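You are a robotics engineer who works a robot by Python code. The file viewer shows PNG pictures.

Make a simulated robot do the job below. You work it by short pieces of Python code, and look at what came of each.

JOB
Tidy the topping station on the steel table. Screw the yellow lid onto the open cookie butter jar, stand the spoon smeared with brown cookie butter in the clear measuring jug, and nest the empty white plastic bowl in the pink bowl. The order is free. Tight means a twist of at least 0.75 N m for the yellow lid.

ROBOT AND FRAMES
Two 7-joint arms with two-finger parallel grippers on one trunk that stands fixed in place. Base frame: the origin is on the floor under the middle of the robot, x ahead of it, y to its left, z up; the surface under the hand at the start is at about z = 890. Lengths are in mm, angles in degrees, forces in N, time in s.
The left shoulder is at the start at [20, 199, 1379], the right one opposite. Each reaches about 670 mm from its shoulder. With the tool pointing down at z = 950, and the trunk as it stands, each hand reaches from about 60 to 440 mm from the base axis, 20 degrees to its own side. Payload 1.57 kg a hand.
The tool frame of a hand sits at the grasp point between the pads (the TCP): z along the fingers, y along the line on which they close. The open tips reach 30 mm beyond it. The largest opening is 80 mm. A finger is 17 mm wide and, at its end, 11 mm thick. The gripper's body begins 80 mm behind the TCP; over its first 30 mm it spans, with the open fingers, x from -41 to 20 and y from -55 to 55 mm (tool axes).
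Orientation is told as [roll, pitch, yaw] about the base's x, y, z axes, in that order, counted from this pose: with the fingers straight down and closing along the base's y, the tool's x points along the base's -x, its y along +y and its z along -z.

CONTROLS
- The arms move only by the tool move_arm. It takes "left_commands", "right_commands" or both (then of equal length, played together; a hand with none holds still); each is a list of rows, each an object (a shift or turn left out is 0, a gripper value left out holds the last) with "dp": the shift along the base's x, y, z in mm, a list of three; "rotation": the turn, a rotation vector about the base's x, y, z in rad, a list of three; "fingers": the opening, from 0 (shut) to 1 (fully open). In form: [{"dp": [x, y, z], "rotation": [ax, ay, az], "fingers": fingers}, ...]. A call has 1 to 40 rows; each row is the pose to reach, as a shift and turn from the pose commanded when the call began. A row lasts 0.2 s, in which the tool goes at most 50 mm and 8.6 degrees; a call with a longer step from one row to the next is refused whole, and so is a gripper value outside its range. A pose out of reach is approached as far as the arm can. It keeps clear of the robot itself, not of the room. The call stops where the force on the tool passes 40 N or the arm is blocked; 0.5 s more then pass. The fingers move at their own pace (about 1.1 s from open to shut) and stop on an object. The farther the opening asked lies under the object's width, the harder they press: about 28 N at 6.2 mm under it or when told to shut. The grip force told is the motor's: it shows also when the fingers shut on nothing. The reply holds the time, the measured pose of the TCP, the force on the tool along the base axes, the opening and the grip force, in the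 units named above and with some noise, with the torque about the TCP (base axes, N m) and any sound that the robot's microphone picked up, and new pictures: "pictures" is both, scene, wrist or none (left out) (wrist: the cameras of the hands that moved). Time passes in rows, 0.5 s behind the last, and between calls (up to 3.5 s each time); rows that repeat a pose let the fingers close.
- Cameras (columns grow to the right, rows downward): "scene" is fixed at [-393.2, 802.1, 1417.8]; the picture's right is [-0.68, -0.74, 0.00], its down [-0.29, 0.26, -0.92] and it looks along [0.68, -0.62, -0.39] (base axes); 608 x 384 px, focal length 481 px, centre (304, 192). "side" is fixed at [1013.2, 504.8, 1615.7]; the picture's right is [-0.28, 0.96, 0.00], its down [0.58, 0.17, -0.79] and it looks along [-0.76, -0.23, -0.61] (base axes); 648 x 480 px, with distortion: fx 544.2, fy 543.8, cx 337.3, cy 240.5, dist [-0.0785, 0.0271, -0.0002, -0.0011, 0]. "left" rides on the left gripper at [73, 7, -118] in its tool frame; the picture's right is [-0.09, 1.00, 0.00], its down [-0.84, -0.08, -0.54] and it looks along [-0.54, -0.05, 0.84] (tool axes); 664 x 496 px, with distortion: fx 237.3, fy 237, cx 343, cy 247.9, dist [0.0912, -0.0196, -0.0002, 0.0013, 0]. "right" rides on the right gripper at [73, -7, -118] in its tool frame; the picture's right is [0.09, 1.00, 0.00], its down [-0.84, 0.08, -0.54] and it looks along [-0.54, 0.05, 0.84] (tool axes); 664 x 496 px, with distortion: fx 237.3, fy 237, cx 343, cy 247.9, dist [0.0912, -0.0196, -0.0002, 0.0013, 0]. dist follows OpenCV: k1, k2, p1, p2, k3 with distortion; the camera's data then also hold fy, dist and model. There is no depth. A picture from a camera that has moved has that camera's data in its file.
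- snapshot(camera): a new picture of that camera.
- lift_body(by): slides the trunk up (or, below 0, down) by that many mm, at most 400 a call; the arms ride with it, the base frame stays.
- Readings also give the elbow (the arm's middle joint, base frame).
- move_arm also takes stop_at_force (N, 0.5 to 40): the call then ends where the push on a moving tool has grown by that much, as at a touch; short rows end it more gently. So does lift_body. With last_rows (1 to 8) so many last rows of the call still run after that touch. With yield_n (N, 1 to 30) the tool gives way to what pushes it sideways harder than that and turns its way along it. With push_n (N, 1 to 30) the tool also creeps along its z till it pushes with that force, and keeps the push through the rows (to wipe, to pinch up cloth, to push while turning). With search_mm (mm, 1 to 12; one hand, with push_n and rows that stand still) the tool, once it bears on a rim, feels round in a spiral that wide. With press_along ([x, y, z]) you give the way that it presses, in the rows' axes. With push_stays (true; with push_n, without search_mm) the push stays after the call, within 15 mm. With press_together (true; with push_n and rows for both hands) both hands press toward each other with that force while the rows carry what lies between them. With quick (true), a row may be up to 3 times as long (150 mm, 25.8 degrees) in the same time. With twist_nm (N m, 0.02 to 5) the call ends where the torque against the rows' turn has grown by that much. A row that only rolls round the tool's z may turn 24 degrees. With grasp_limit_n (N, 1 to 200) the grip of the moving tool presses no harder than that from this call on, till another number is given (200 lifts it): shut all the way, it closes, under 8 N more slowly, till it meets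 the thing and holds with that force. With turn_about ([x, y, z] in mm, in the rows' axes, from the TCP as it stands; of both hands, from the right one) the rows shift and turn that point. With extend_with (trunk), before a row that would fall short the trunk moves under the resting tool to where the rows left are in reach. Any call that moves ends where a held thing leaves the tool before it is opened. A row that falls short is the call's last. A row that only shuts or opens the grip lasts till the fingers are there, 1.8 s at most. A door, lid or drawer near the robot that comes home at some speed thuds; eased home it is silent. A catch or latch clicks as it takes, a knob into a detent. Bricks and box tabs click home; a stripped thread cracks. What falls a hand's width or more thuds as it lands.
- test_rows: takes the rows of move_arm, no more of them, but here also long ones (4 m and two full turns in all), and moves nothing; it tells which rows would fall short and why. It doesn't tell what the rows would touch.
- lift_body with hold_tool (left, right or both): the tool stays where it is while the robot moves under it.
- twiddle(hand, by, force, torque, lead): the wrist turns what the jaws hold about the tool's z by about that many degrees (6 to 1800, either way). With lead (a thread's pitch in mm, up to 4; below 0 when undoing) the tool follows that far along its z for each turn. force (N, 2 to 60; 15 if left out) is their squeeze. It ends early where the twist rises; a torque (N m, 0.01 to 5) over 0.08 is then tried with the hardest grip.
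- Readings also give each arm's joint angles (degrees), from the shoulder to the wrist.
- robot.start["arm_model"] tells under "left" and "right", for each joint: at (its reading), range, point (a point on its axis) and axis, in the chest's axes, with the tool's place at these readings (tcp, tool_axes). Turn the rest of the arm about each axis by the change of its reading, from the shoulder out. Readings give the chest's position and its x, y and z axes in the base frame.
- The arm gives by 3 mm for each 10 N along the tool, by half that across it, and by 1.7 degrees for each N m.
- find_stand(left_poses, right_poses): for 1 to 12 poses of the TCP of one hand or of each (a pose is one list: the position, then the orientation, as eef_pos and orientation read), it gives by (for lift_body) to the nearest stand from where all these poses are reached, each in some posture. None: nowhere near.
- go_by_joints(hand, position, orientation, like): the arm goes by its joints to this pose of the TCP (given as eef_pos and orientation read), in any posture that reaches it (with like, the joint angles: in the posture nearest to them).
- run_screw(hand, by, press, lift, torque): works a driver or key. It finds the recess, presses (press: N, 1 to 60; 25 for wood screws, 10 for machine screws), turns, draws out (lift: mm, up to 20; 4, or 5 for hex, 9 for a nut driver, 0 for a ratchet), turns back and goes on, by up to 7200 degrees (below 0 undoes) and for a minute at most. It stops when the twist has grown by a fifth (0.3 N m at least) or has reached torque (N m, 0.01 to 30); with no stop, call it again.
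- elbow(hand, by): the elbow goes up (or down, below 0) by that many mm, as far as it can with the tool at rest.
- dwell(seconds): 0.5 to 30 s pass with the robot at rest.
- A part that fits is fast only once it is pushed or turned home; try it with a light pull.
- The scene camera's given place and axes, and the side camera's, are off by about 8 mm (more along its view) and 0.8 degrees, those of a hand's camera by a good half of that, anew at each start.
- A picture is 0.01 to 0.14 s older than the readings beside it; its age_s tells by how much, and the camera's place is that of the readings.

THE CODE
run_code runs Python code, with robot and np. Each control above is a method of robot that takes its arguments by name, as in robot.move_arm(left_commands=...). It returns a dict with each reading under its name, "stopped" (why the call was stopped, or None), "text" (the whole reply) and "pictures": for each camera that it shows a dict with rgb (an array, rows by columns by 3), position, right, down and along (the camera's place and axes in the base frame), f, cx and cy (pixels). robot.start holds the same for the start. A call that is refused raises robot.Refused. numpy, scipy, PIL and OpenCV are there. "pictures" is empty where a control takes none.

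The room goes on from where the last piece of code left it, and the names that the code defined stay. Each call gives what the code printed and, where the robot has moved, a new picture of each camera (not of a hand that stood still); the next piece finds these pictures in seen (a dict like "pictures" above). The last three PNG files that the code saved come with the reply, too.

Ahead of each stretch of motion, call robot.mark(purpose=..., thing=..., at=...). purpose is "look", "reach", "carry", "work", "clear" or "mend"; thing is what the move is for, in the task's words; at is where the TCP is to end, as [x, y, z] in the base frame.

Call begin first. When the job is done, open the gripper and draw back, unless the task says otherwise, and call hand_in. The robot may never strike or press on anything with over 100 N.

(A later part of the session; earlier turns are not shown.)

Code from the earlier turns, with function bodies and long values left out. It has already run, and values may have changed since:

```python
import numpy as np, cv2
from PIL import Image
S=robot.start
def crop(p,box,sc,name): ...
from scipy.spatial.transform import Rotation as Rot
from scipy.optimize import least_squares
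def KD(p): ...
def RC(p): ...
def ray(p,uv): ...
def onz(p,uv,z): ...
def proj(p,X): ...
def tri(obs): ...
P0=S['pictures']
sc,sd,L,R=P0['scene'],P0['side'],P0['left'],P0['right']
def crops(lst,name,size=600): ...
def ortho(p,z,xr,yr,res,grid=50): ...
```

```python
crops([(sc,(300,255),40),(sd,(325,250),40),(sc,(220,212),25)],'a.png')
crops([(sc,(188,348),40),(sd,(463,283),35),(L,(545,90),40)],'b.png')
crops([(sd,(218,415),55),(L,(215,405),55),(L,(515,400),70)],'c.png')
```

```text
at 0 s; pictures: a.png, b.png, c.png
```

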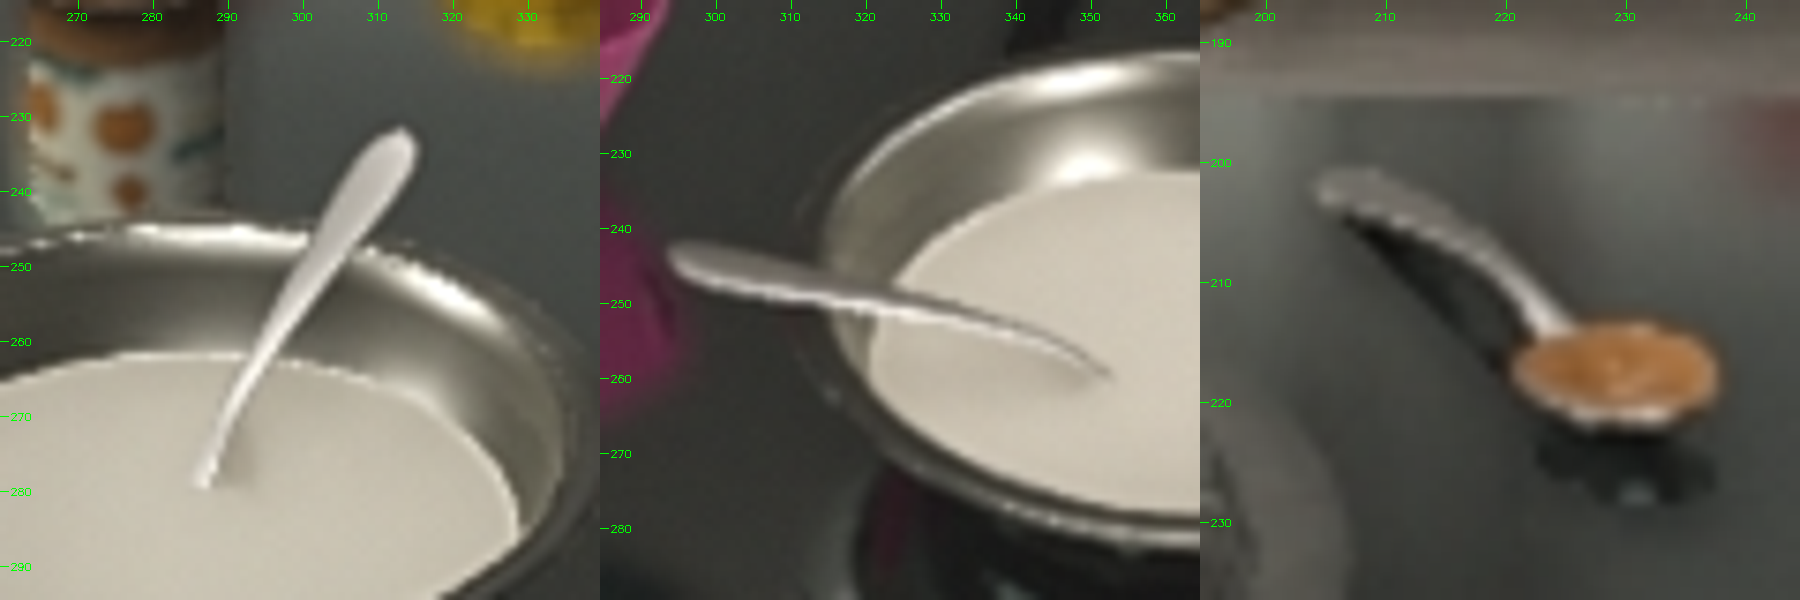

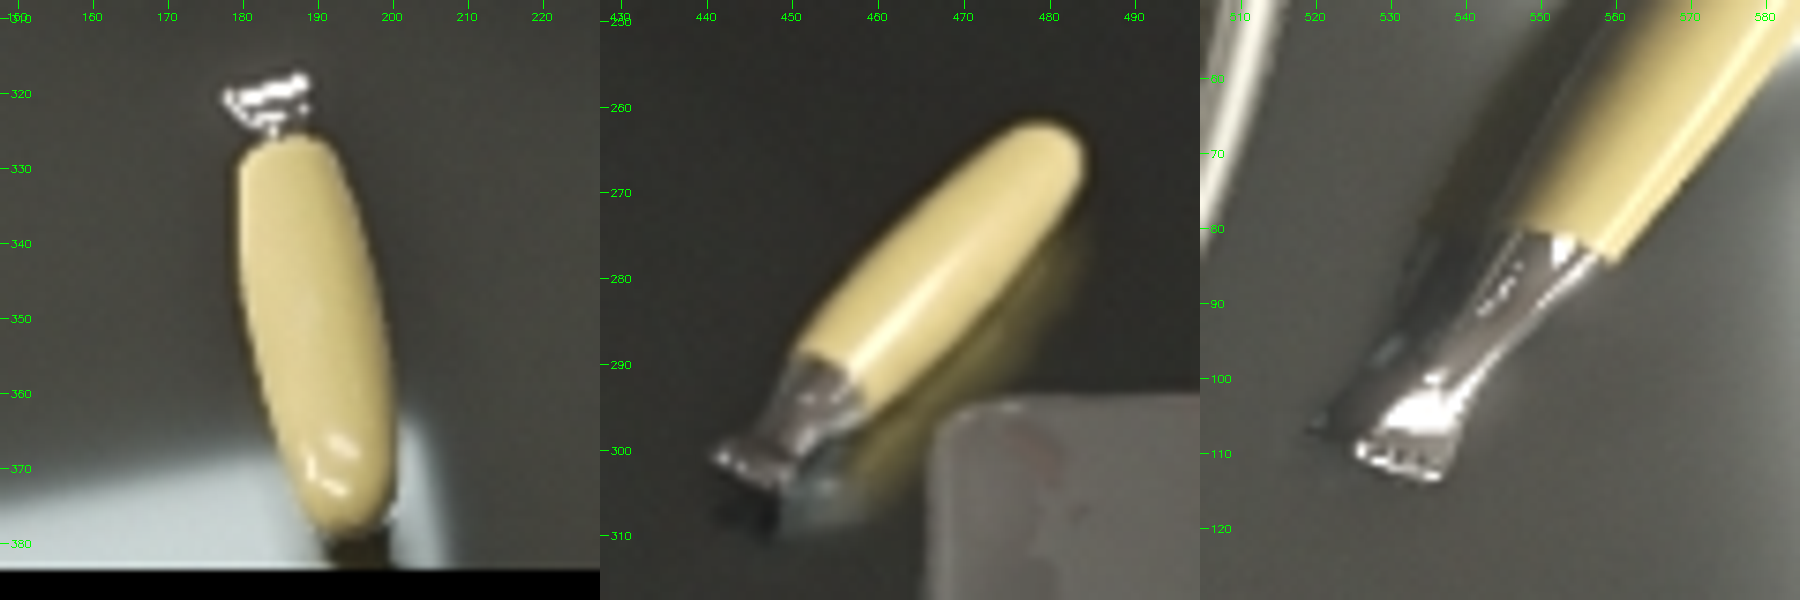

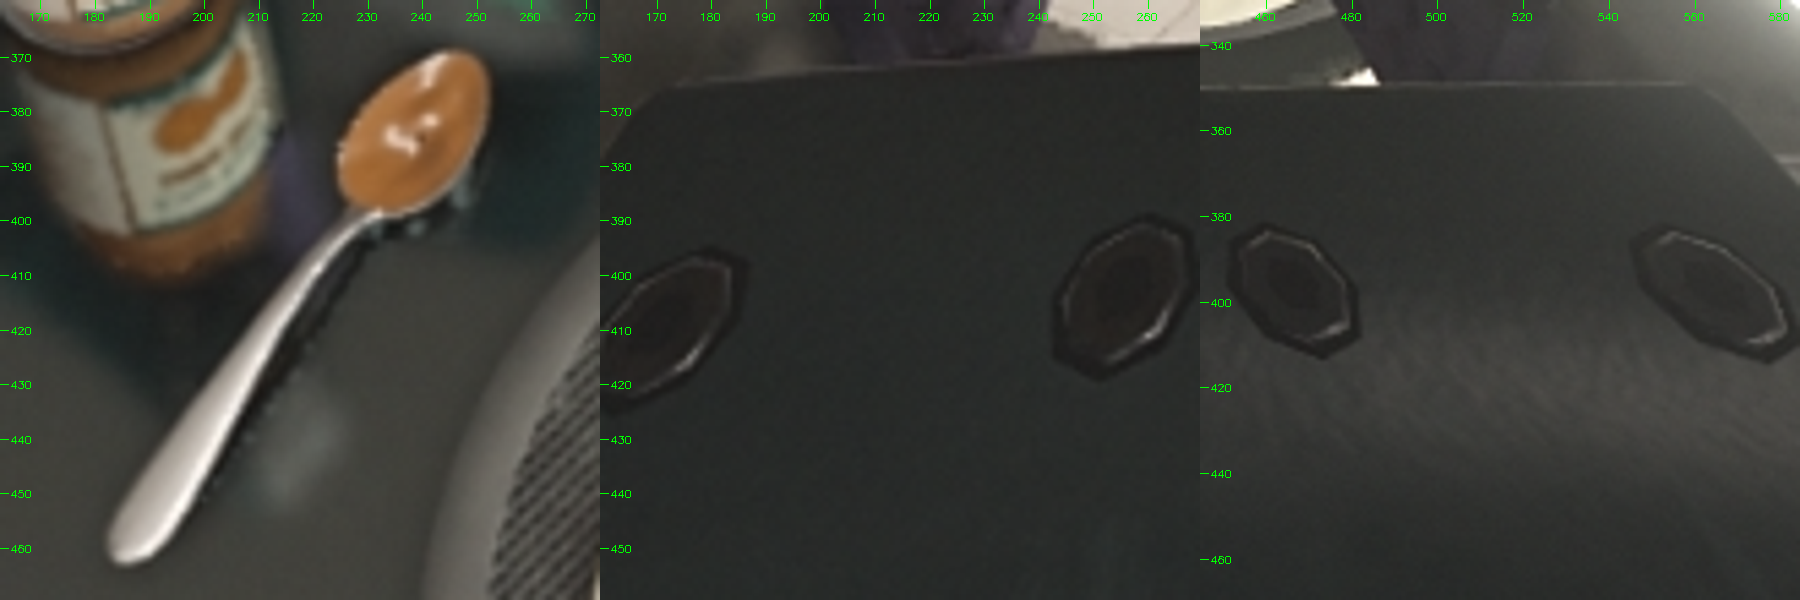

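```python
CN=['scene','side','left','right']
CORR={n:np.zeros(6) for n in CN}
def tag(pics):
    for n,p in pics.items(): p['name']=n
    return pics
tag(P0)
def cor(p,c=None):
    c=CORR[p['name']] if c is None else c
    Rm=RC(p); q=dict(p); q['position']=np.array(p['position'])+Rm.T@c[:3]
    R2=Rot.from_rotvec(np.radians(c[3:])).as_matrix()@Rm
    q['right'],q['down'],q['along']=R2; return q
R0=np.diag([-1.,1,-1])
def Rtool(o): return Rot.from_euler('xyz',o,degrees=True).as_matrix()@R0
def Ori(Rm): return Rot.from_matrix(Rm@R0.T).as_euler('xyz',degrees=True)
def tp(r,h,v): return np.array(r[h+'_eef_pos'])+Rtool(r[h+'_orientation'])@np.array(v,float)
PTS={ # name: [(pic,uv,sigma)]
'milk_in':[(sc,(286.7,279.3),.6),(sd,(352.5,259.7),.9),(L,(398,87.6),.5),(R,(623.2,31),.6)],
'milk_end':[(sc,(314.2,232.2),.8),(sd,(293.8,243.3),.8),(L,(319,134),1),(R,(540,68),1)],
'zest_a':[(sc,(188.3,318),.8),(sd,(441,301),.8),(L,(525.5,110),.8)],
'zest_b':[(sc,(177.7,320.3),.8),(sd,(448.7,304.6),.8),(L,(536.5,113.4),.8)],
'sp_end':[(sc,(204.8,201.6),.8),(sd,(184.7,462.3),.8),(L,(339.8,316.2),.6)],
'sp_bowl':[(sc,(229,217.2),.6),(sd,(238.7,384),.8),(L,(343.4,273.3),.6)],
'pinkA':[(sc,(358.2,227),1),(sd,(246,230.3),1.5),(L,(233.5,113.5),1)],
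'pinkB':[(sc,(405,222.5),1.2),(sd,(223.5,205.8),1),(L,(135,50),1.2)],
'pinkC':[(sc,(423.3,246.3),1),(sd,(264.5,190.3),1.3)],
'pinkD':[(sc,(370.5,251.3),1),(L,(262,14),1.3)],
}
KNOWN=[]
for h,p,uvs in (('left',L,[(285.2,207),(290.7,229.5),(416,196.5),(413.8,221.5)]),('right',R,[(280.7,203),(282,225.5),(402.5,213),(398,234.5)])):
    for v,uv in zip([(8.5,-40,30),(-8.5,-40,30),(8.5,40,30),(-8.5,40,30)],uvs): KNOWN.append((p,tp(S,h,v),uv,.8))
for h,s,a,b in (('left',-1,(309.3,132.6),(277.8,153.8)),('left',1,(272.2,141.8),(331.2,161.3)),('right',-1,(360.4,103.3),(117,154.7)),('right',1,(334,109.2),(165.7,162))):
    X=tp(S,h,(0,s*45,30)); KNOWN+= [(sc,X,a,.8),(sd,X,b,1.2)]
CIRC={'lidtop':dict(x0=[399,-39,906,38],obs=[(R,[(308.3,178),(354,178),(331.5,201.3),(331,155.7),(315,194.5),(347.5,194.3),(315,162),(347,162)],.6),
   (L,[(189.5,228),(205,215.4),(218,251),(233.7,236),(198,244),(222,219.5)],.6),
   (sd,[(125.6,301),(152,282),(146,311.4),(133,288.5),(165,286),(132,309)],.6),
   (sc,[(318,201.7),(348.4,201.7),(333,195.5),(333,207.8)],.6)]),
 'jartop':dict(x0=[492,82,1003,33],obs=[(sd,[(149.6,308),(177,290),(192.8,302),(165,320.2),(182,316),(158,296)],.7),
   (sc,[(262,169.5),(288,168.7),(275,173.5),(275,164.2)],.7),(L,[(292,302),(276,313.5),(272,286.2),(286,291.5)],.7),(R,[(380,259),(398,275),(400,241.3),(386,270.5),(387,246.5)],.7)])}
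def bundle(verbose=True):
    pn=list(PTS); cn=list(CIRC)
    x0=np.concatenate([np.concatenate([CORR[n] for n in CN])]+[tri([(cor(p),uv) for p,uv,s in PTS[k]])[0] for k in pn]+[CIRC[k]['x0'] for k in cn])
    def res(x,show=False):
        C={n:x[6*i:6*i+6] for i,n in enumerate(CN)}; r=[]; cache={}
        def cp(p):
            if id(p) not in cache: cache[id(p)]=cor(p,C[p['name']])
            return cache[id(p)]
        for n in CN:
            k=1 if n in('scene','side') else .6
            r+=list(C[n]/(k*np.array([6,6,14,.6,.6,.6])))
        j=24
        for k in pn:
            X=x[j:j+3]; j+=3; e=[]
            for p,uv,s in PTS[k]:
                d=proj(cp(p),X)[0]-uv; r+=list(d/s); e.append(d.round(1).tolist())
            if show: print(k,X.round(1),e)
        e=[]
        for p,X,uv,s in KNOWN:
            d=proj(cp(p),X)[0]-uv; r+=list(d/s); e.append(d.round(1).tolist())
        if show: print('known',e)
        for k in cn:
            c=x[j:j+4]; j+=4; e=[]
            for p,uvs,s in CIRC[k]['obs']:
                q=cp(p); uvs=np.array(uvs,float)
                W=np.array([onz(q,uv,c[2]) for uv in uvs]); a=np.arctan2(W[:,1]-c[1],W[:,0]-c[0])
                f=lambda a:proj(q,np.stack([c[0]+c[3]*np.cos(a),c[1]+c[3]*np.sin(a),np.full(len(a),c[2])],1))
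                u=f(a); t=f(a+.01)-u; t/=np.linalg.norm(t,axis=1)[:,None]
                d=(uvs-u)[:,0]*t[:,1]-(uvs-u)[:,1]*t[:,0]; r+=list(d/s); e.append(round(float(np.sqrt(np.mean(d**2))),2))
            if show: print(k,c.round(1),e)
        return np.array(r)
    s=least_squares(res,x0,loss='soft_l1',f_scale=2,diff_step=None,x_scale=1.)
    for i,n in enumerate(CN): CORR[n]=s.x[6*i:6*i+6]
    j=24+3*len(pn)
    for k in cn: CIRC[k]['x0']=s.x[j:j+4]; j+=4
    sig=np.sqrt(np.diag(np.linalg.pinv(s.jac.T@s.jac)))
    if verbose:
        for i,n in enumerate(CN): print(n,CORR[n].round(2),sig[6*i:6*i+6].round(2))
        res(s.x,True); print('circle sig',sig[24+3*len(pn):].round(1))
bundle()
```

```text
scene [-3.82 -1.58 10.79 -0.18 -0.31 -0.22] [3.24 3.41 4.99 0.2  0.19 0.23]
side [-0.39 -0.61 23.09  0.5  -0.28  0.19] [3.71 4.24 3.83 0.26 0.22 0.19]
left [-4.27  1.99 12.78  0.14 -0.06  0.81] [0.64 0.69 0.78 0.21 0.19 0.18]
right [ 1.22  1.88  1.77 -0.02  0.17 -0.2 ] [0.73 0.73 0.96 0.23 0.21 0.17]
milk_in [201.1 300.7 918. ] [[-0.3, -0.0], [-0.2, 0.0], [-0.2, -0.4], [0.1, 0.4]]
milk_end [241.5 194.5 963.8] [[-1.7, -0.1], [-0.6, 0.6], [-0.2, 1.0], [0.0, -2.6]]
zest_a [247.1 483.  898.9] [[0.0, 0.2], [-0.4, -0.0], [0.2, 0.1]]
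zest_b [253.1 498.9 899.4] [[0.4, 0.1], [0.1, 0.1], [0.2, 0.2]]
sp_end [669.  183.8 891.7] [[0.6, -0.5], [0.1, 0.2], [0.2, -0.1]]
sp_bowl [526.5 204.  899.5] [[0.5, 0.3], [0.2, 0.0], [0.1, 0.5]]
pinkA [212.6  87.1 949.4] [[-0.1, -0.2], [1.8, 1.1], [-0.5, 0.1]]
pinkB [149.8   4.6 954.4] [[0.7, 0.0], [0.3, -0.1], [0.1, 0.3]]
pinkC [ 65.7  62.4 952.3] [[-0.1, 0.1], [-0.1, -0.1]]
pinkD [128.3 148.6 948.5] [[-0.5, 0.1], [-0.3, -0.1]]
known [[0.4, -1.1], [0.4, 0.3], [-0.2, 0.1], [-0.6, 0.3], [0.3, -0.4], [0.5, 0.4], [0.3, -0.3], [-0.8, 0.4], [-0.1, -0.3], [0.9, -0.4], [0.4, -0.1], [-0.2, -0.0], [0.4, -0.5], [-0.6, -0.2], [0.2, -0.5], [-1.1, 0.1]]
lidtop [402.6 -34.2 910.5  38.9] [0.25, 0.39, 0.24, 0.21]
jartop [ 489.9   85.6 1006.5   32.5] [0.33, 0.31, 0.36, 0.41]
circle sig [1.2 1.1 1.8 0.3 1.2 0.9 1.3 0.4]
at 0 s; pictures: none, as the robot has not moved
```

```python
csc,csd,cL,cR=[cor(p) for p in (sc,sd,L,R)]
Image.fromarray(np.hstack([ortho(p,951,(-80,260),(-220,180),.65,20*2) for p in (csc,csd,cL)])).save('a.png')
def fitcirc(obs,x0,fixz=None):
    def res(c):
        if fixz is not None: c=np.array([c[0],c[1],fixz,c[3]])
        r=[]
        for q,uvs in obs:
            uvs=np.array(uvs,float)
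            W=np.array([onz(q,uv,c[2]) for uv in uvs]); a=np.arctan2(W[:,1]-c[1],W[:,0]-c[0])
            f=lambda a:proj(q,np.stack([c[0]+c[3]*np.cos(a),c[1]+c[3]*np.sin(a),np.full(len(a),c[2])],1))
            u=f(a); t=f(a+.01)-u; t/=np.linalg.norm(t,axis=1)[:,None]
            r+=list((uvs-u)[:,0]*t[:,1]-(uvs-u)[:,1]*t[:,0])
        return np.array(r)
    s=least_squares(res,np.array(x0,float),loss='soft_l1'); x=s.x
    if fixz is not None: x[2]=fixz
    return x.round(2),round(float(np.sqrt(np.mean(s.fun**2))),2)
print('jug base',fitcirc([(csc,[(72,300),(86,293),(104,290),(115,292),(122.5,300),(110,315),(80,323),(64,316)]),(csd,[(458,381),(472,362),(498,362.5),(521,390),(495,410),(470,401)]),(cL,[(520,215),(537,231),(537,196),(568,180),(587,197),(570,221)])],[405,590,890,50]))
print('jug rim',fitcirc([(csc,[(52,230),(62,225),(72,222),(95,220),(48,251),(56,252),(73,252),(108,240)]),(csd,[(513,296.5),(521,299),(549.5,328),(546.5,338),(532,351),(499.5,350.5),(478,339)])],[405,590,1040,60]))
print('jar base',fitcirc([(csc,[(262,211),(268,215),(276,216.2),(285,214.5),(290,210)]),(csd,[(161,360),(168,367),(178,369.3),(192,366),(202,358),(205,350)])],[490,86,892,35],892))
print('lid base',fitcirc([(csc,[(318,209),(333,214.6),(325,213.5),(343,213)]),(csd,[(128,310),(135,316.5),(148,319)]),(cL,[(212,210),(226,213.5),(236,223),(238.5,231)])],[402,-34,890,38]))
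print('box',tri([(csc,(400,103)),(csd,(247,86))]))
for uv in [(510,108),(440,120),(420,112)]:
    o,d=ray(csc,uv); print(uv,[(o+d*t).round() for t in (800,850,900,950,1000)])
print('steel rim',fitcirc([(csc,[(224.5,277),(285,243.5),(340,271),(285,308)]),(csd,[(311,250),(362,217),(417,250),(365,284)])],[190,320,950,110]))
print('table corners',onz(csd,(76,219),890),onz(csc,(462,197.5),890),onz(csd,(405,135),890),onz(csd,(148,479),890))
print('brush',tri([(csc,(478,285)),(csd,(338,141))]))
```

```text
jug base (array([407.03, 584.75, 890.3 ,  49.17]), 0.9)
jug rim (array([ 407.01,  585.08, 1033.82,   58.46]), 0.39)
jar base (array([490.41,  83.67, 892.  ,  35.76]), 0.54)
lid base (array([401.55, -32.9 , 893.22,  40.81]), 0.39)
box (array([ 136.1,   78.5, 1224.2]), [array([-0.6,  1.1]), array([-0.4, -1.2])])
(510, 108) [array([ -68.,   81., 1251.]), array([ -48.,   36., 1241.]), array([ -29.,   -9., 1231.]), array([  -9.,  -54., 1221.]), array([  11.,  -98., 1210.])]
(440, 120) [array([  18.,  132., 1226.]), array([  43.,   90., 1214.]), array([  68.,   48., 1202.]), array([  93.,    7., 1190.]), array([ 118.,  -35., 1179.])]
(420, 112) [array([  46.,  147., 1236.]), array([  73.,  106., 1225.]), array([ 100.,   65., 1214.]), array([ 127.,   25., 1203.]), array([ 153.,  -16., 1191.])]
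steel rim (array([190.06, 319.36, 944.65, 103.68]), 0.76)
table corners [ 211.17930204 -345.305954    890.        ] [ 211.42753948 -346.7235985   890.        ] [-410.93924499  292.53959127  890.        ] [705.96390384 146.50887624 890.        ]
brush (array([-108.5,  181.3, 1002.9]), [array([ 0.6, -0.7]), array([0.3, 0.5])])
at 0 s; pictures: a.png
```

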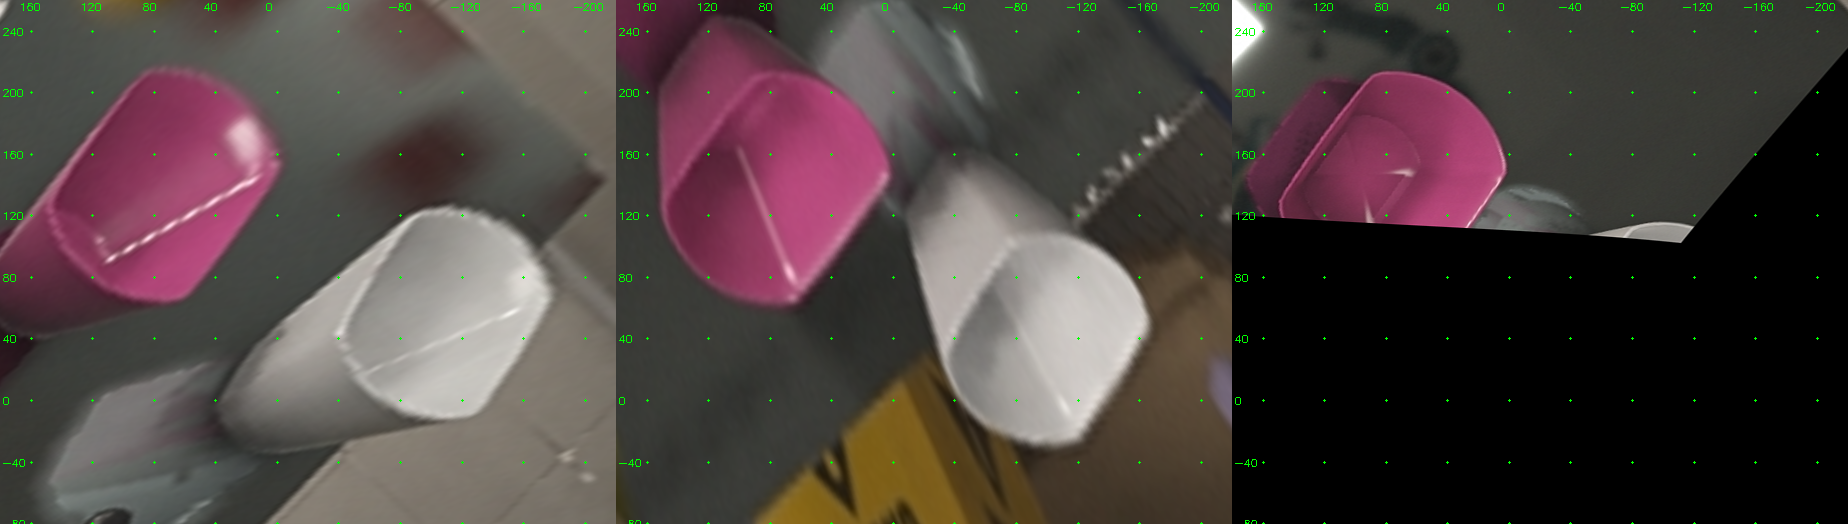

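```python
def bowlrim(cx,cy,z,yaw,Rr,w,n=120):
    a=np.linspace(0,2*np.pi,n,endpoint=False); r=np.minimum(Rr,w/np.maximum(np.abs(np.sin(a)),1e-6))
    b=a+np.radians(yaw); return np.stack([cx+r*np.cos(b),cy+r*np.sin(b),np.full(n,z)],1)
def overlay(lst,name,size=600):
    ims=[]
    for p,c,h,curves in lst:
        x0,y0=int(c[0]-h),int(c[1]-h); s=size/(2*h)
        a=np.array(Image.fromarray(p['rgb']).crop((x0,y0,x0+2*h,y0+2*h)).resize((size,size),Image.BICUBIC))
        for i,C in enumerate(curves):
            for u in proj(p,C):
                if abs(u).max()<5000: cv2.circle(a,(int((u[0]-x0+.5)*s),int((u[1]-y0+.5)*s)),1,[(0,255,0),(255,0,0),(0,200,255),(255,255,0)][i%4],-1)
        st=10 if h<=60 else (20 if h<=130 else 50)
        for x in range((x0//st+1)*st,x0+2*h,st):
            X=int((x-x0+.5)*s); cv2.line(a,(X,0),(X,8),(0,255,0),1); cv2.putText(a,str(x),(X-12,20),0,.35,(0,255,0),1)
        for y in range((y0//st+1)*st,y0+2*h,st):
            Y=int((y-y0+.5)*s); cv2.line(a,(0,Y),(8,Y),(0,255,0),1); cv2.putText(a,str(y),(10,Y+4),0,.35,(0,255,0),1)
        ims.append(a)
    Image.fromarray(np.hstack(ims)).save(name)
Image.fromarray(np.hstack([ortho(p,956,(-40,140),(-190,-10),.3,20) for p in (csc,csd,cL)])).save('a.png')
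pk=[bowlrim(139,76,951,-35.5,75.5,53),bowlrim(139,76,890,-35.5,50,35)]
wh=[bowlrim(48,-97,956,-32,69,48.5),bowlrim(48,-97,890,-32,45,32)]
overlay([(csc,(430,240),80,pk+wh),(csd,(235,205),70,pk+wh),(cL,(150,80),150,pk+wh)],'b.png')
```

```text
at 0 s; pictures: a.png, b.png
```

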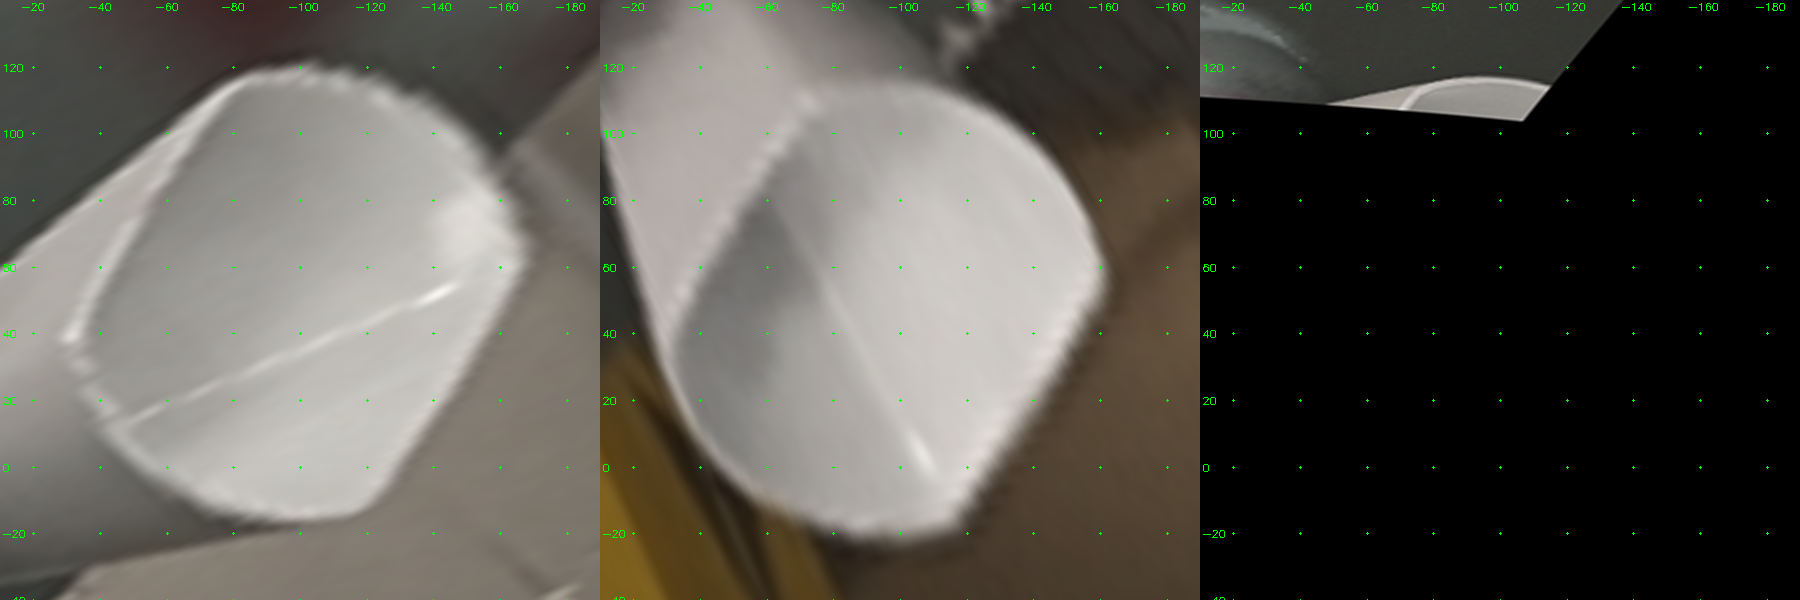

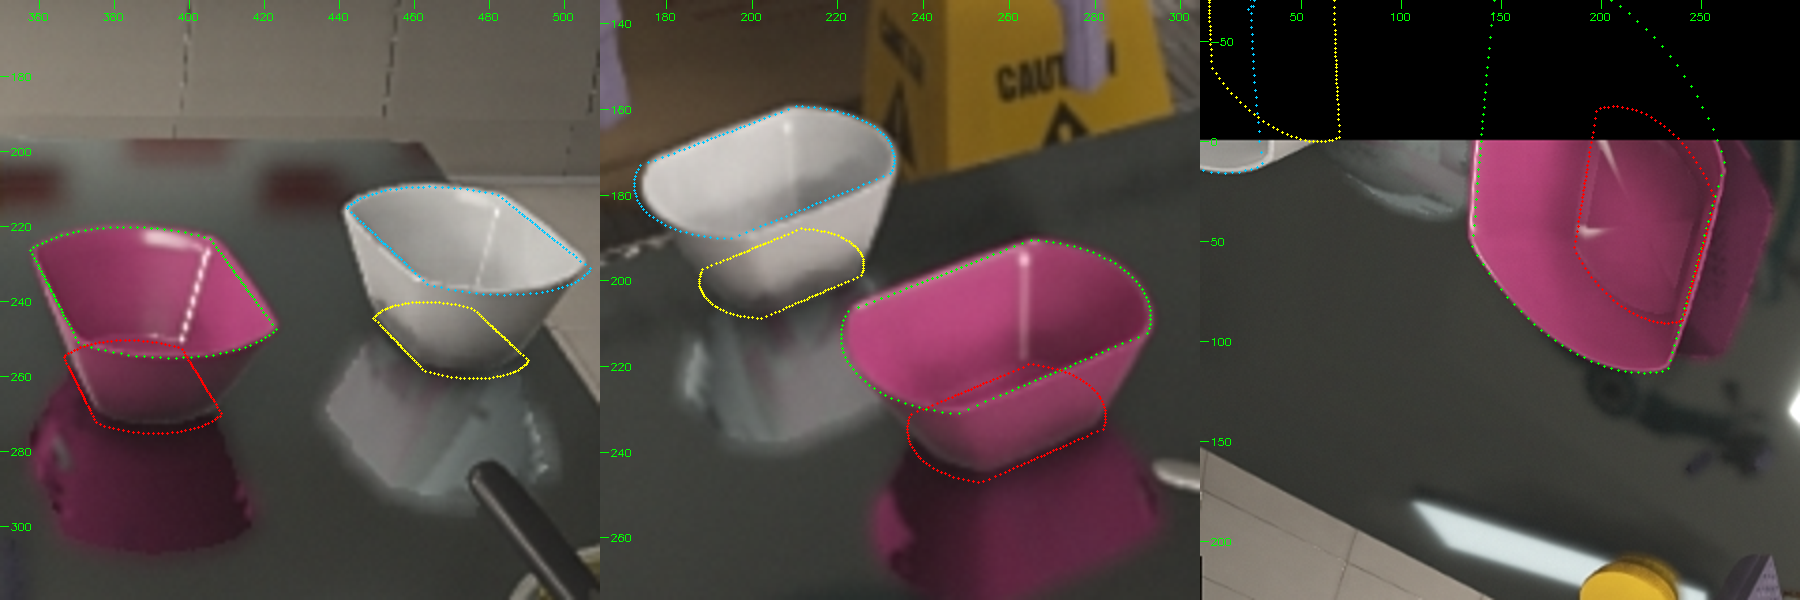

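```python
AM=S['arm_model']
def fk(h,q,cz):
    m=AM[h]; Rm=np.eye(3); t=np.zeros(3); pts=[]
    for i in range(7):
        p=np.array(m['point'][i]); a=np.array(m['axis'][i]); a=a/np.linalg.norm(a)
        pts.append(Rm@p+t)
        Ri=Rot.from_rotvec(a*np.radians(q[i]-m['at'][i])).as_matrix()
        t=t+Rm@(p-Ri@p); Rm=Rm@Ri
    o=np.array([0,0,cz])
    return Rm@np.array(m['tcp'])+t+o, Rm@np.array(m['tool_axes']).T, np.array(pts)+o
def ik(h,pos,Rm,cz,q0):
    rg=np.array(AM[h]['range']); q0=np.clip(np.array(q0,float),rg[:,0]+.1,rg[:,1]-.1)
    def res(q):
        p,Rq,_=fk(h,q,cz)
        return np.concatenate([p-pos,200*Rot.from_matrix(Rq@Rm.T).as_rotvec(),.01*(q-q0)*[1,1,1,1,.5,.5,.1]])
    s=least_squares(res,q0,bounds=(rg[:,0],rg[:,1]))
    return s.x,np.linalg.norm(s.fun[:6])
def Rz(a): return Rot.from_euler('z',a,degrees=True).as_matrix()
def Rx(a): return Rot.from_euler('x',a,degrees=True).as_matrix()
def Ry(a): return Rot.from_euler('y',a,degrees=True).as_matrix()
def chain(h,lst,q0,p0,Rs):
    q=np.array(q0,float); p0=np.array(p0,float)
    for name,pos,Rm,cz in lst:
        rv=Rot.from_matrix(Rm@Rs.T).as_rotvec()
        for s in np.linspace(0,1,7)[1:]:
            q,e=ik(h,p0+(np.array(pos)-p0)*s,Rot.from_rotvec(rv*s).as_matrix()@Rs,cz,q)
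        _,_,pts=fk(h,q,cz); print(name,np.round(pos),Ori(Rm).round(),'q',q.round(),'err',round(e,1),'elb',pts[3].round(),'wr',pts[5].round())
        p0=np.array(pos,float); Rs=Rm
    return q
def u2(a): return np.array([np.cos(np.radians(a)),np.sin(np.radians(a)),0])
Rb=Rtool([22,0,59]); print(Rb[:,2])
rimpt=np.array([50,-97,957])+67*u2(-31); Gb=rimpt+Rb[:,2]*(16-30)
Rb2=Rtool([22,0,54.5]); Gb2=np.array([139,76,967])+67*u2(-35.5)+Rb2[:,2]*(16-30)
chain('right',[('pre',Gb-Rb[:,2]*60,Rb,1379),('g',Gb,Rb,1379),('up',Gb+[0,0,80],Rb,1379),('ov',Gb2+[0,0,70],Rb2,1379),('pl',Gb2,Rb2,1379),('lid',[402,-34,926],Rtool([0,0,30]),1240),('on',[392,26,1025],Rtool([0,0,30]),1240)],S['right_joint angles'],S['right_eef_pos'],R0)
def jarpose(c,psi,dip=20,z=940,off=12):
    Rm=Rtool([0,90-dip,psi+180]); return np.array([c[0],c[1],z])-off*Rm[:,2],Rm
pj,Rj=jarpose((490,85),-55); pw,Rw=jarpose((392,26),-80); print(Rj.round(2))
Rs1=Rtool([0,-45,-8]); Rs2=Rtool([0,-45,75]); Rs3=Rtool([0,30,75]); Rs4=Rtool([0,-38,45])
chain('left',[('prejar',pj-80*Rj[:,2],Rj,1240),('jar',pj,Rj,1240),('work',pw,Rw,1240)],S['left_joint angles'],S['left_eef_pos'],R0)
chain('left',[('sp',np.array([610,192,901])-25*Rs1[:,2],Rs1,1220),('sd',np.array([370,250,901])-25*Rs2[:,2],Rs2,1220),('rg',np.array([370,250,901])-25*Rs3[:,2],Rs3,1220),('jug',np.array([432,610,1010])-25*Rs4[:,2],Rs4,1220),('jugtop',np.array([432,610,1170])-25*Rs4[:,2],Rs4,1220)],S['left_joint angles'],S['left_eef_pos'],R0)
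print(robot.find_stand(left_poses=[[490,85,1025,0,0,0]])['text'])
print(robot.find_stand(right_poses=[list(Gb)+[22,0,59],list(Gb2)+[22,0,54.5]])['text'])
```

```text
[-0.32110052  0.19293666 -0.92718385]
pre [ 131. -146. 1026.] [22.  0. 59.] q [  52.   58.  -94.  131. -108.   71. -167.] err 0.0 elb [ 135. -389. 1286.] wr [ 199. -186. 1220.]
g [ 112. -134.  970.] [22.  0. 59.] q [  44.   52.  -99.  122. -118.   64. -166.] err 0.0 elb [ 134. -372. 1257.] wr [ 179. -175. 1165.]
up [ 112. -134. 1050.] [22.  0. 59.] q [  53.   58.  -93.  139. -109.   74. -159.] err 0.0 elb [ 137. -389. 1288.] wr [ 179. -175. 1245.]
ov [ 198.   34. 1050.] [22.  0. 54.] q [  59.   14.  -88.  101. -102.   79. -150.] err 0.0 elb [ 225. -231. 1257.] wr [ 262.  -12. 1245.]
pl [198.  34. 980.] [22.  0. 54.] q [  52.   11.  -93.   88. -107.   71. -159.] err 0.0 elb [ 208. -220. 1230.] wr [ 262.  -12. 1175.]
lid [402 -34 926] [ 0.  0. 30.] q [  71.    5.  -82.   57. -110.   85. -158.] err 0.0 elb [ 248. -192. 1164.] wr [ 402.  -34. 1136.]
on [ 392   26 1025] [ 0.  0. 30.] q [  83.   -6.  -77.   53. -104.   97. -152.] err 0.0 elb [ 254. -147. 1216.] wr [ 392.   26. 1235.]
[[ 0.2  -0.82  0.54]
 [-0.28 -0.57 -0.77]
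 [ 0.94  0.   -0.34]]
prejar [440. 156. 971.] [  0.  70. 125.] q [ 42.  55. -66.  81. -29.  28. -96.] err 0.0 elb [ 132.  381. 1130.] wr [ 327.  317. 1043.]
jar [484.  94. 944.] [  0.  70. 125.] q [ 46.  36. -68.  63. -34.  28. -96.] err 0.0 elb [ 177.  321. 1104.] wr [ 370.  256. 1016.]
work [390.  37. 944.] [  0.  70. 100.] q [ 46.  37. -71.  71. -39.  44. -98.] err 0.0 elb [ 173.  324. 1102.] wr [ 356.  231. 1016.]
sp [592. 194. 919.] [ -0. -45.  -8.] q [  66.   20.  -77.   38. -121.   31. -162.] err 0.0 elb [ 236.  255. 1131.] wr [ 445.  215. 1067.]
sd [365. 233. 919.] [  0. -45.  75.] q [  63.   26.  -90.   91. -143.  115.  -41.] err 0.0 elb [ 223.  279. 1118.] wr [ 327.   89. 1067.]
rg [373. 262. 923.] [ 0. 30. 75.] q [  65.   49.  -73.   56.  -72.   85. -103.] err 0.0 elb [ 183.  362. 1152.] wr [ 400.  364. 1104.]
jug [ 421.  599. 1030.] [  0. -38.  45.] q [  74.   69.  -71.   51. -117.   57. -148.] err 0.0 elb [ 129.  412. 1198.] wr [ 330.  508. 1195.]
jugtop [ 421.  599. 1190.] [  0. -38.  45.] q [ 104.   56.  -62.   30. -131.   79. -167.] err 0.0 elb [ 166.  383. 1270.] wr [ 330.  508. 1355.]
by: None
by: 0.0
at 0 s; pictures: scene, side
```

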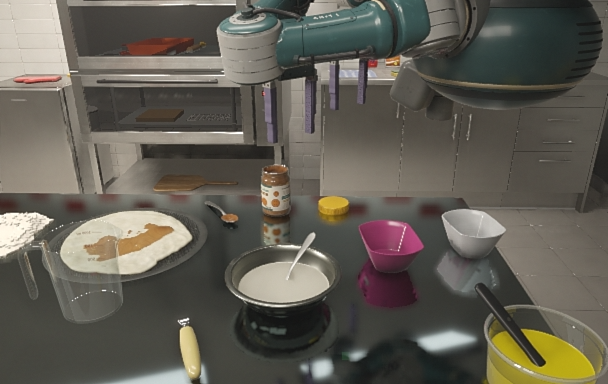

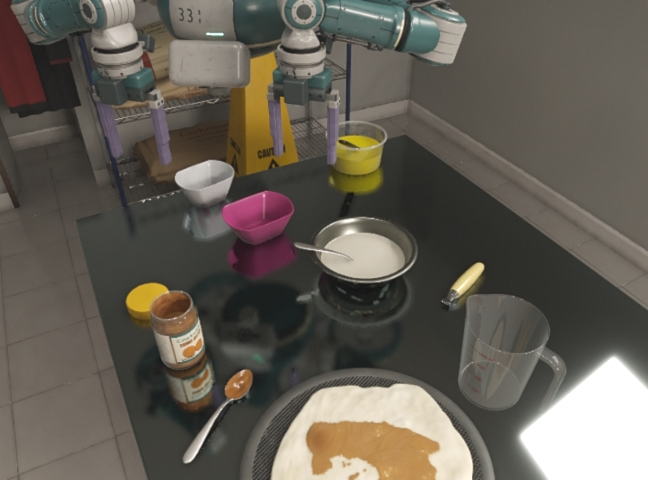

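```python
from scipy.spatial.transform import Slerp
ST={'r':S}; LOG=[]
def pose(h,r=None):
    r=r or ST['r']; return np.array(r[h+'_eef_pos'],float),Rtool(r[h+'_orientation'])
def dense(p0,Rs,wps,blend=25):
    P=[np.array(p0,float)]+[np.array(w[0],float) for w in wps]; Rr=[Rs]+[w[1] for w in wps]
    d=[max(np.linalg.norm(P[i+1]-P[i]),5*np.degrees(Rot.from_matrix(Rr[i+1]@Rr[i].T).magnitude()),1e-3) for i in range(len(wps))]
    s=np.concatenate([[0],np.cumsum(d)]); sl=Slerp(s,Rot.from_matrix(Rr)); P=np.array(P)
    def f(t):
        t=float(np.clip(t,0,s[-1])); b=min(blend,t,s[-1]-t); ts=np.clip(t+np.linspace(-b,b,9),0,s[-1])
        return np.array([np.interp(ts,s,P[:,k]).mean() for k in range(3)]),sl(ts).mean().as_matrix()
    return f,s[-1]
def prof(n):
    if n<=2: return np.arange(1,n+1)/n
    k=min(3,n//2); v=np.ones(n)
    for i in range(k): v[i]=v[n-1-i]=(i+1)/(k+1)
    return np.cumsum(v)/v.sum()
def nrows(Ln,step):
    n=1
    while np.diff(np.r_[0,prof(n)]).max()*Ln>step: n+=1
    return n
def mkrows(h,wps,step=35,fingers=None,n=None,blend=25,start=None):
    p0,Rs=start or pose(h); f,Ln=dense(p0,Rs,wps,blend); n=n or nrows(Ln,step); rows=[]
    for t in prof(n):
        p,Rm=f(t*Ln); row={'dp':(p-p0).tolist(),'rotation':Rot.from_matrix(Rm@Rs.T).as_rotvec().tolist()}
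        if fingers is not None: row['fingers']=fingers
        rows.append(row)
    return rows
def rep(r,hs=('left','right')):
    ST['r']=r; LOG.append(r); tag(r.get('pictures',{}))
    print('t',r['time_s'],'stopped',r['stopped'],'chest',r['chest position'][2],{k:v for k,v in r.items() if k not in S})
    for h in hs: print(' ',h,r[h+'_eef_pos'],r[h+'_orientation'],'F',r[h+'_wrist_force'],'T',r[h+'_wrist_torque'],'open',r[h+'_opening'],'grip',r[h+'_finger_force'],'q',r[h+'_joint angles'],'elb',r[h+'_elbow'])
    return r
def go(h,wps,step=35,fingers=None,blend=25,**kw):
    return rep(robot.move_arm(**{h+'_commands':mkrows(h,wps,step,fingers,blend=blend)},**kw),(h,))
def grip(h,f,n=1,**kw):
    return rep(robot.move_arm(**{h+'_commands':[{'fingers':f}]*n},**kw),(h,))
def test(h,wps):
    p0,Rs=pose(h); rows=[{'dp':(np.array(p)-p0).tolist(),'rotation':Rot.from_matrix(Rm@Rs.T).as_rotvec().tolist()} for p,Rm in wps]
    print(robot.test_rows(**{h+'_commands':rows})['text'])
def snap(n):
    p=robot.snapshot(camera=n)['pictures'][n]; p['name']=n; return p
Rb=Rtool([22,0,47]); Gb=np.array([50,-97,957])+67*u2(-43)+Rb[:,2]*(16-30)
Rb2=Rtool([22,0,42.5]); Gb2=np.array([139,76,967])+67*u2(-47.5)+Rb2[:,2]*(16-30)
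test('right',[(Gb-Rb[:,2]*55,Rb),(Gb,Rb),(Gb+[15,0,75],Rb),((Gb+Gb2)/2+[15,0,73],Rb2),(Gb2+[0,0,68],Rb2),(Gb2,Rb2)])
print(Gb,Gb2)
```

```text
every row is in reach
[ 102.83627687 -146.27062528  969.98057396] [187.80767156  22.73577311 979.98057396]
at 0 s; pictures: scene, side
```

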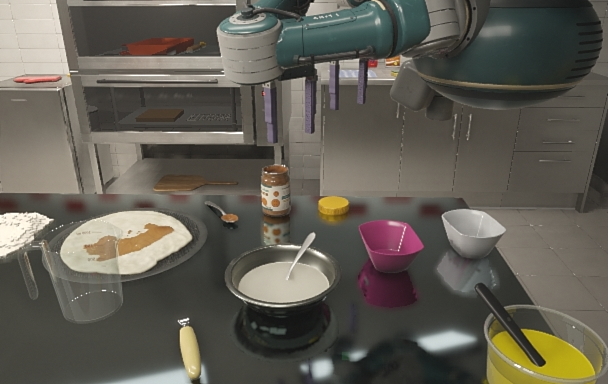

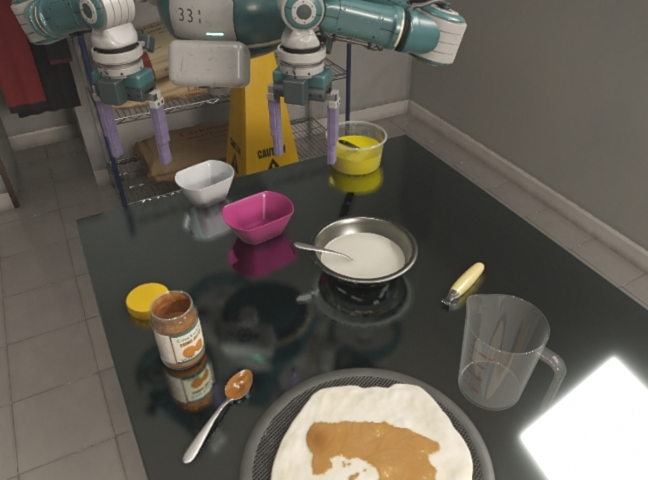

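```python
robot.mark(purpose='reach',thing='empty white plastic bowl',at=Gb.tolist())
r1=go('right',[(Gb-Rb[:,2]*55,Rb)],step=42,fingers=0.4,pictures='both')
print(r1['text'])
p1=r1['pictures']['right']
pk=[bowlrim(139,76,951,-35.5,75,52.5),bowlrim(139,76,892,-35.5,47,33)]
wh=[bowlrim(50,-97,957,-31,68,47.5),bowlrim(50,-97,892,-31,42,30)]
overlay([(cor(p1),(390,240),200,pk+wh)],'a.png',1200)
```

```text
t 2.7 stopped None chest 1379.4 {"right joints allow a turn about the tool's z of": [340.0, -10.0]}
  right [117.4, -160.4, 1022.1] [21.9, -0.1, 47.0] F [-0.4, -0.3, 0.4] T [0.03, -0.01, 0.03] open 32.0 grip 0.1 q [46.7, 67.0, -93.8, 135.0, -112.9, 63.8, -159.5] elb [104.6, -409.9, 1295.5]
time_s: 2.7
left_eef_pos: [261.3, 230.9, 1196.4]
left_orientation: [0.0, 0.0, -0.1]
left_wrist_force: [0.0, -1.3, 0.0]
left_wrist_torque: [0.0, -0.03, 0.01]
left_opening: 80.1
left_finger_force: 0.1
left_joint angles: [68.8, 65.0, -58.0, 129.2, -88.9, 105.3, -118.1]
left_elbow: [140.1, 405.2, 1347.8]
right_eef_pos: [117.4, -160.4, 1022.1]
right_orientation: [21.9, -0.1, 47.0]
right_wrist_force: [-0.4, -0.3, 0.4]
right_wrist_torque: [0.03, -0.01, 0.03]
right_opening: 32.0
right_finger_force: 0.1
right_joint angles: [46.7, 67.0, -93.8, 135.0, -112.9, 63.8, -159.5]
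right_elbow: [104.6, -409.9, 1295.5]
right joints allow a turn about the tool's z of: [340.0, -10.0]
trunk travel left (down, up): [-754.0, 486.0]
chest position: [1.2, -0.2, 1379.4]
chest axes: [[1.0, 0.0, 0.0], [0.0, 1.0, 0.0], [0.0, 0.0, 1.0]]
at 3 s; pictures: scene, right, side, a.png
```

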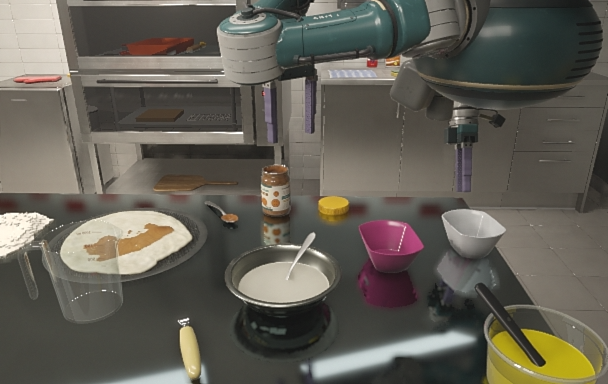

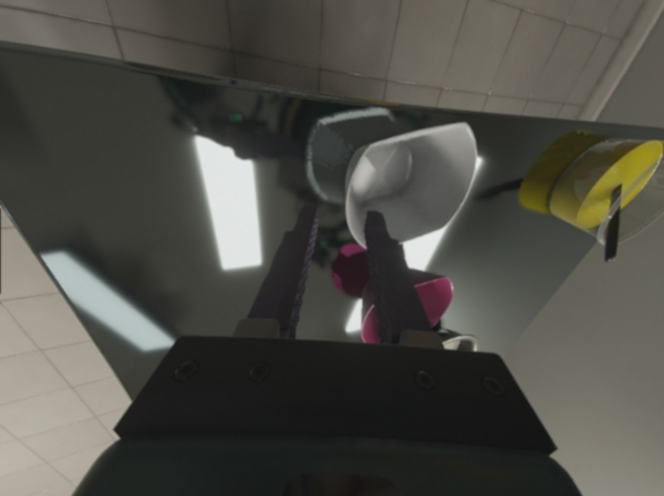

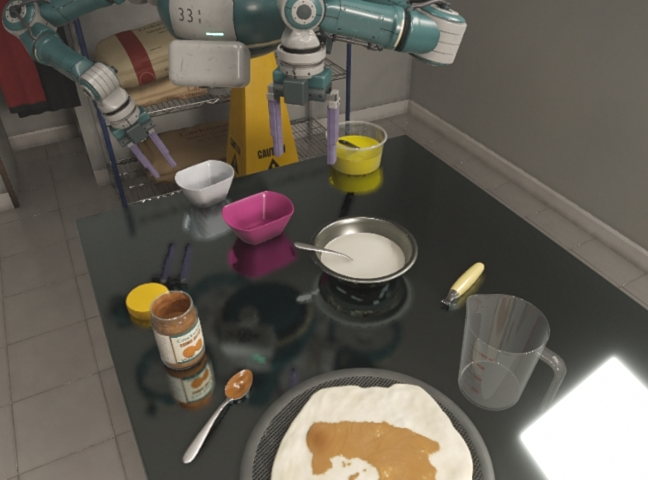

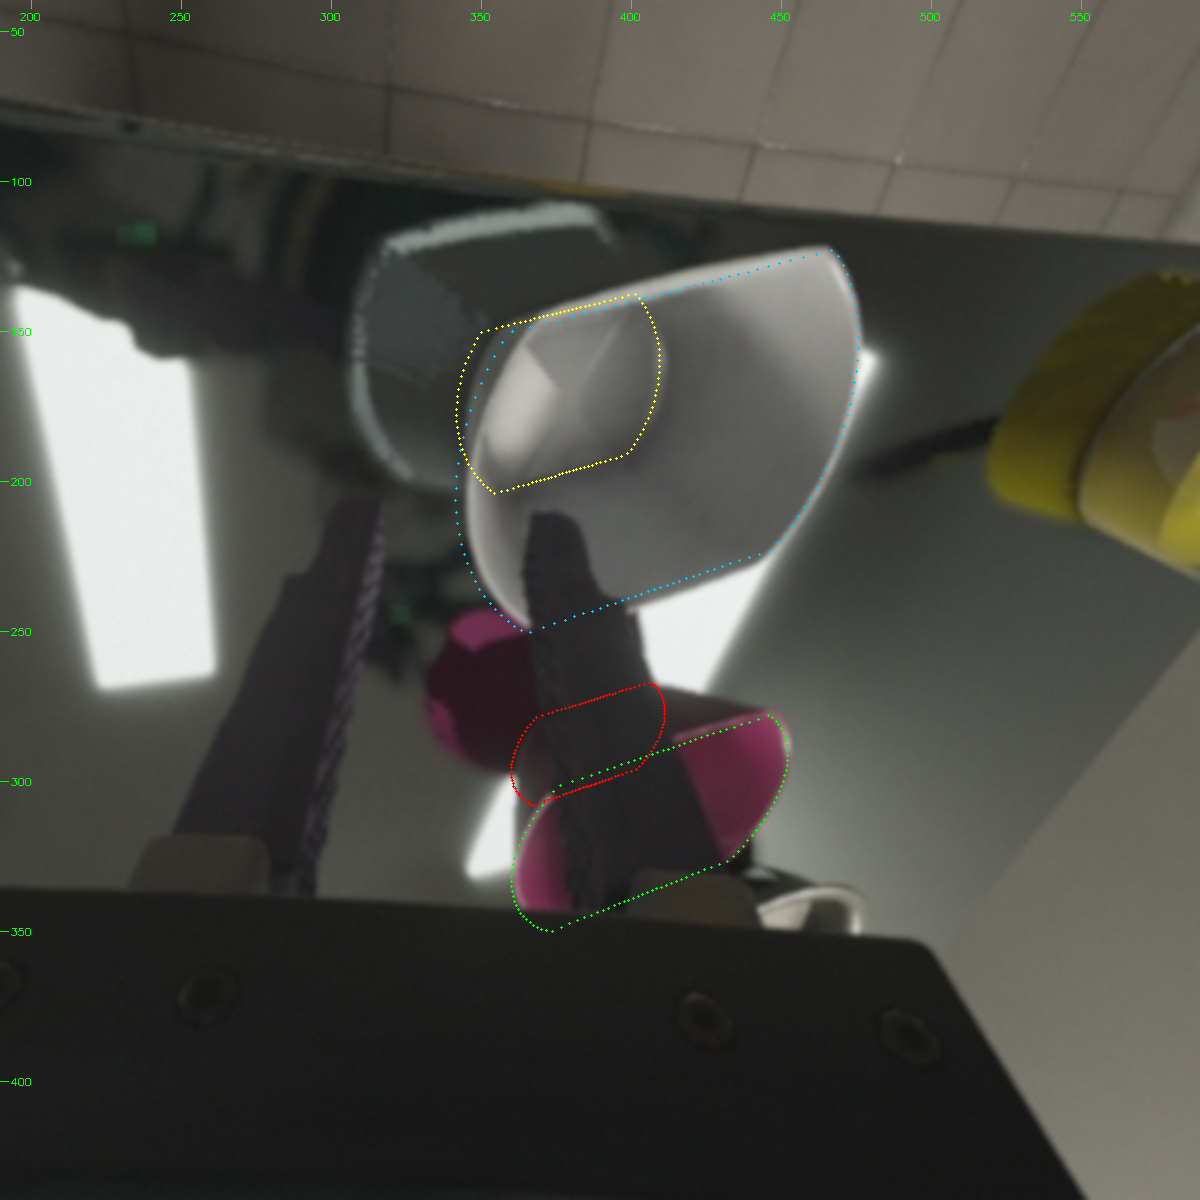

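```python
Image.fromarray(np.hstack([ortho(p,957,(-40,140),(-190,-10),.3,20) for p in (cor(p1),csd,csc)])).save('a.png')
tag(seen)
crops([(seen['scene'],(470,180),90),(seen['side'],(170,160),70)],'b.png',800)
print([onz(cor(p1),uv,957).round(1) for uv in [(367,147),(357,162),(349,182),(345,205),(347,225),(355,240),(364,249)]])
```

```text
[array([  61.1, -160.2,  957. ]), array([  73.2, -157.2,  957. ]), array([  87.1, -149.6,  957. ]), array([ 101.3, -136.5,  957. ]), array([ 111.6, -119.9,  957. ]), array([ 115.9, -100.6,  957. ]), array([115.9, -84.1, 957. ])]
at 3 s; pictures: a.png, b.png
```

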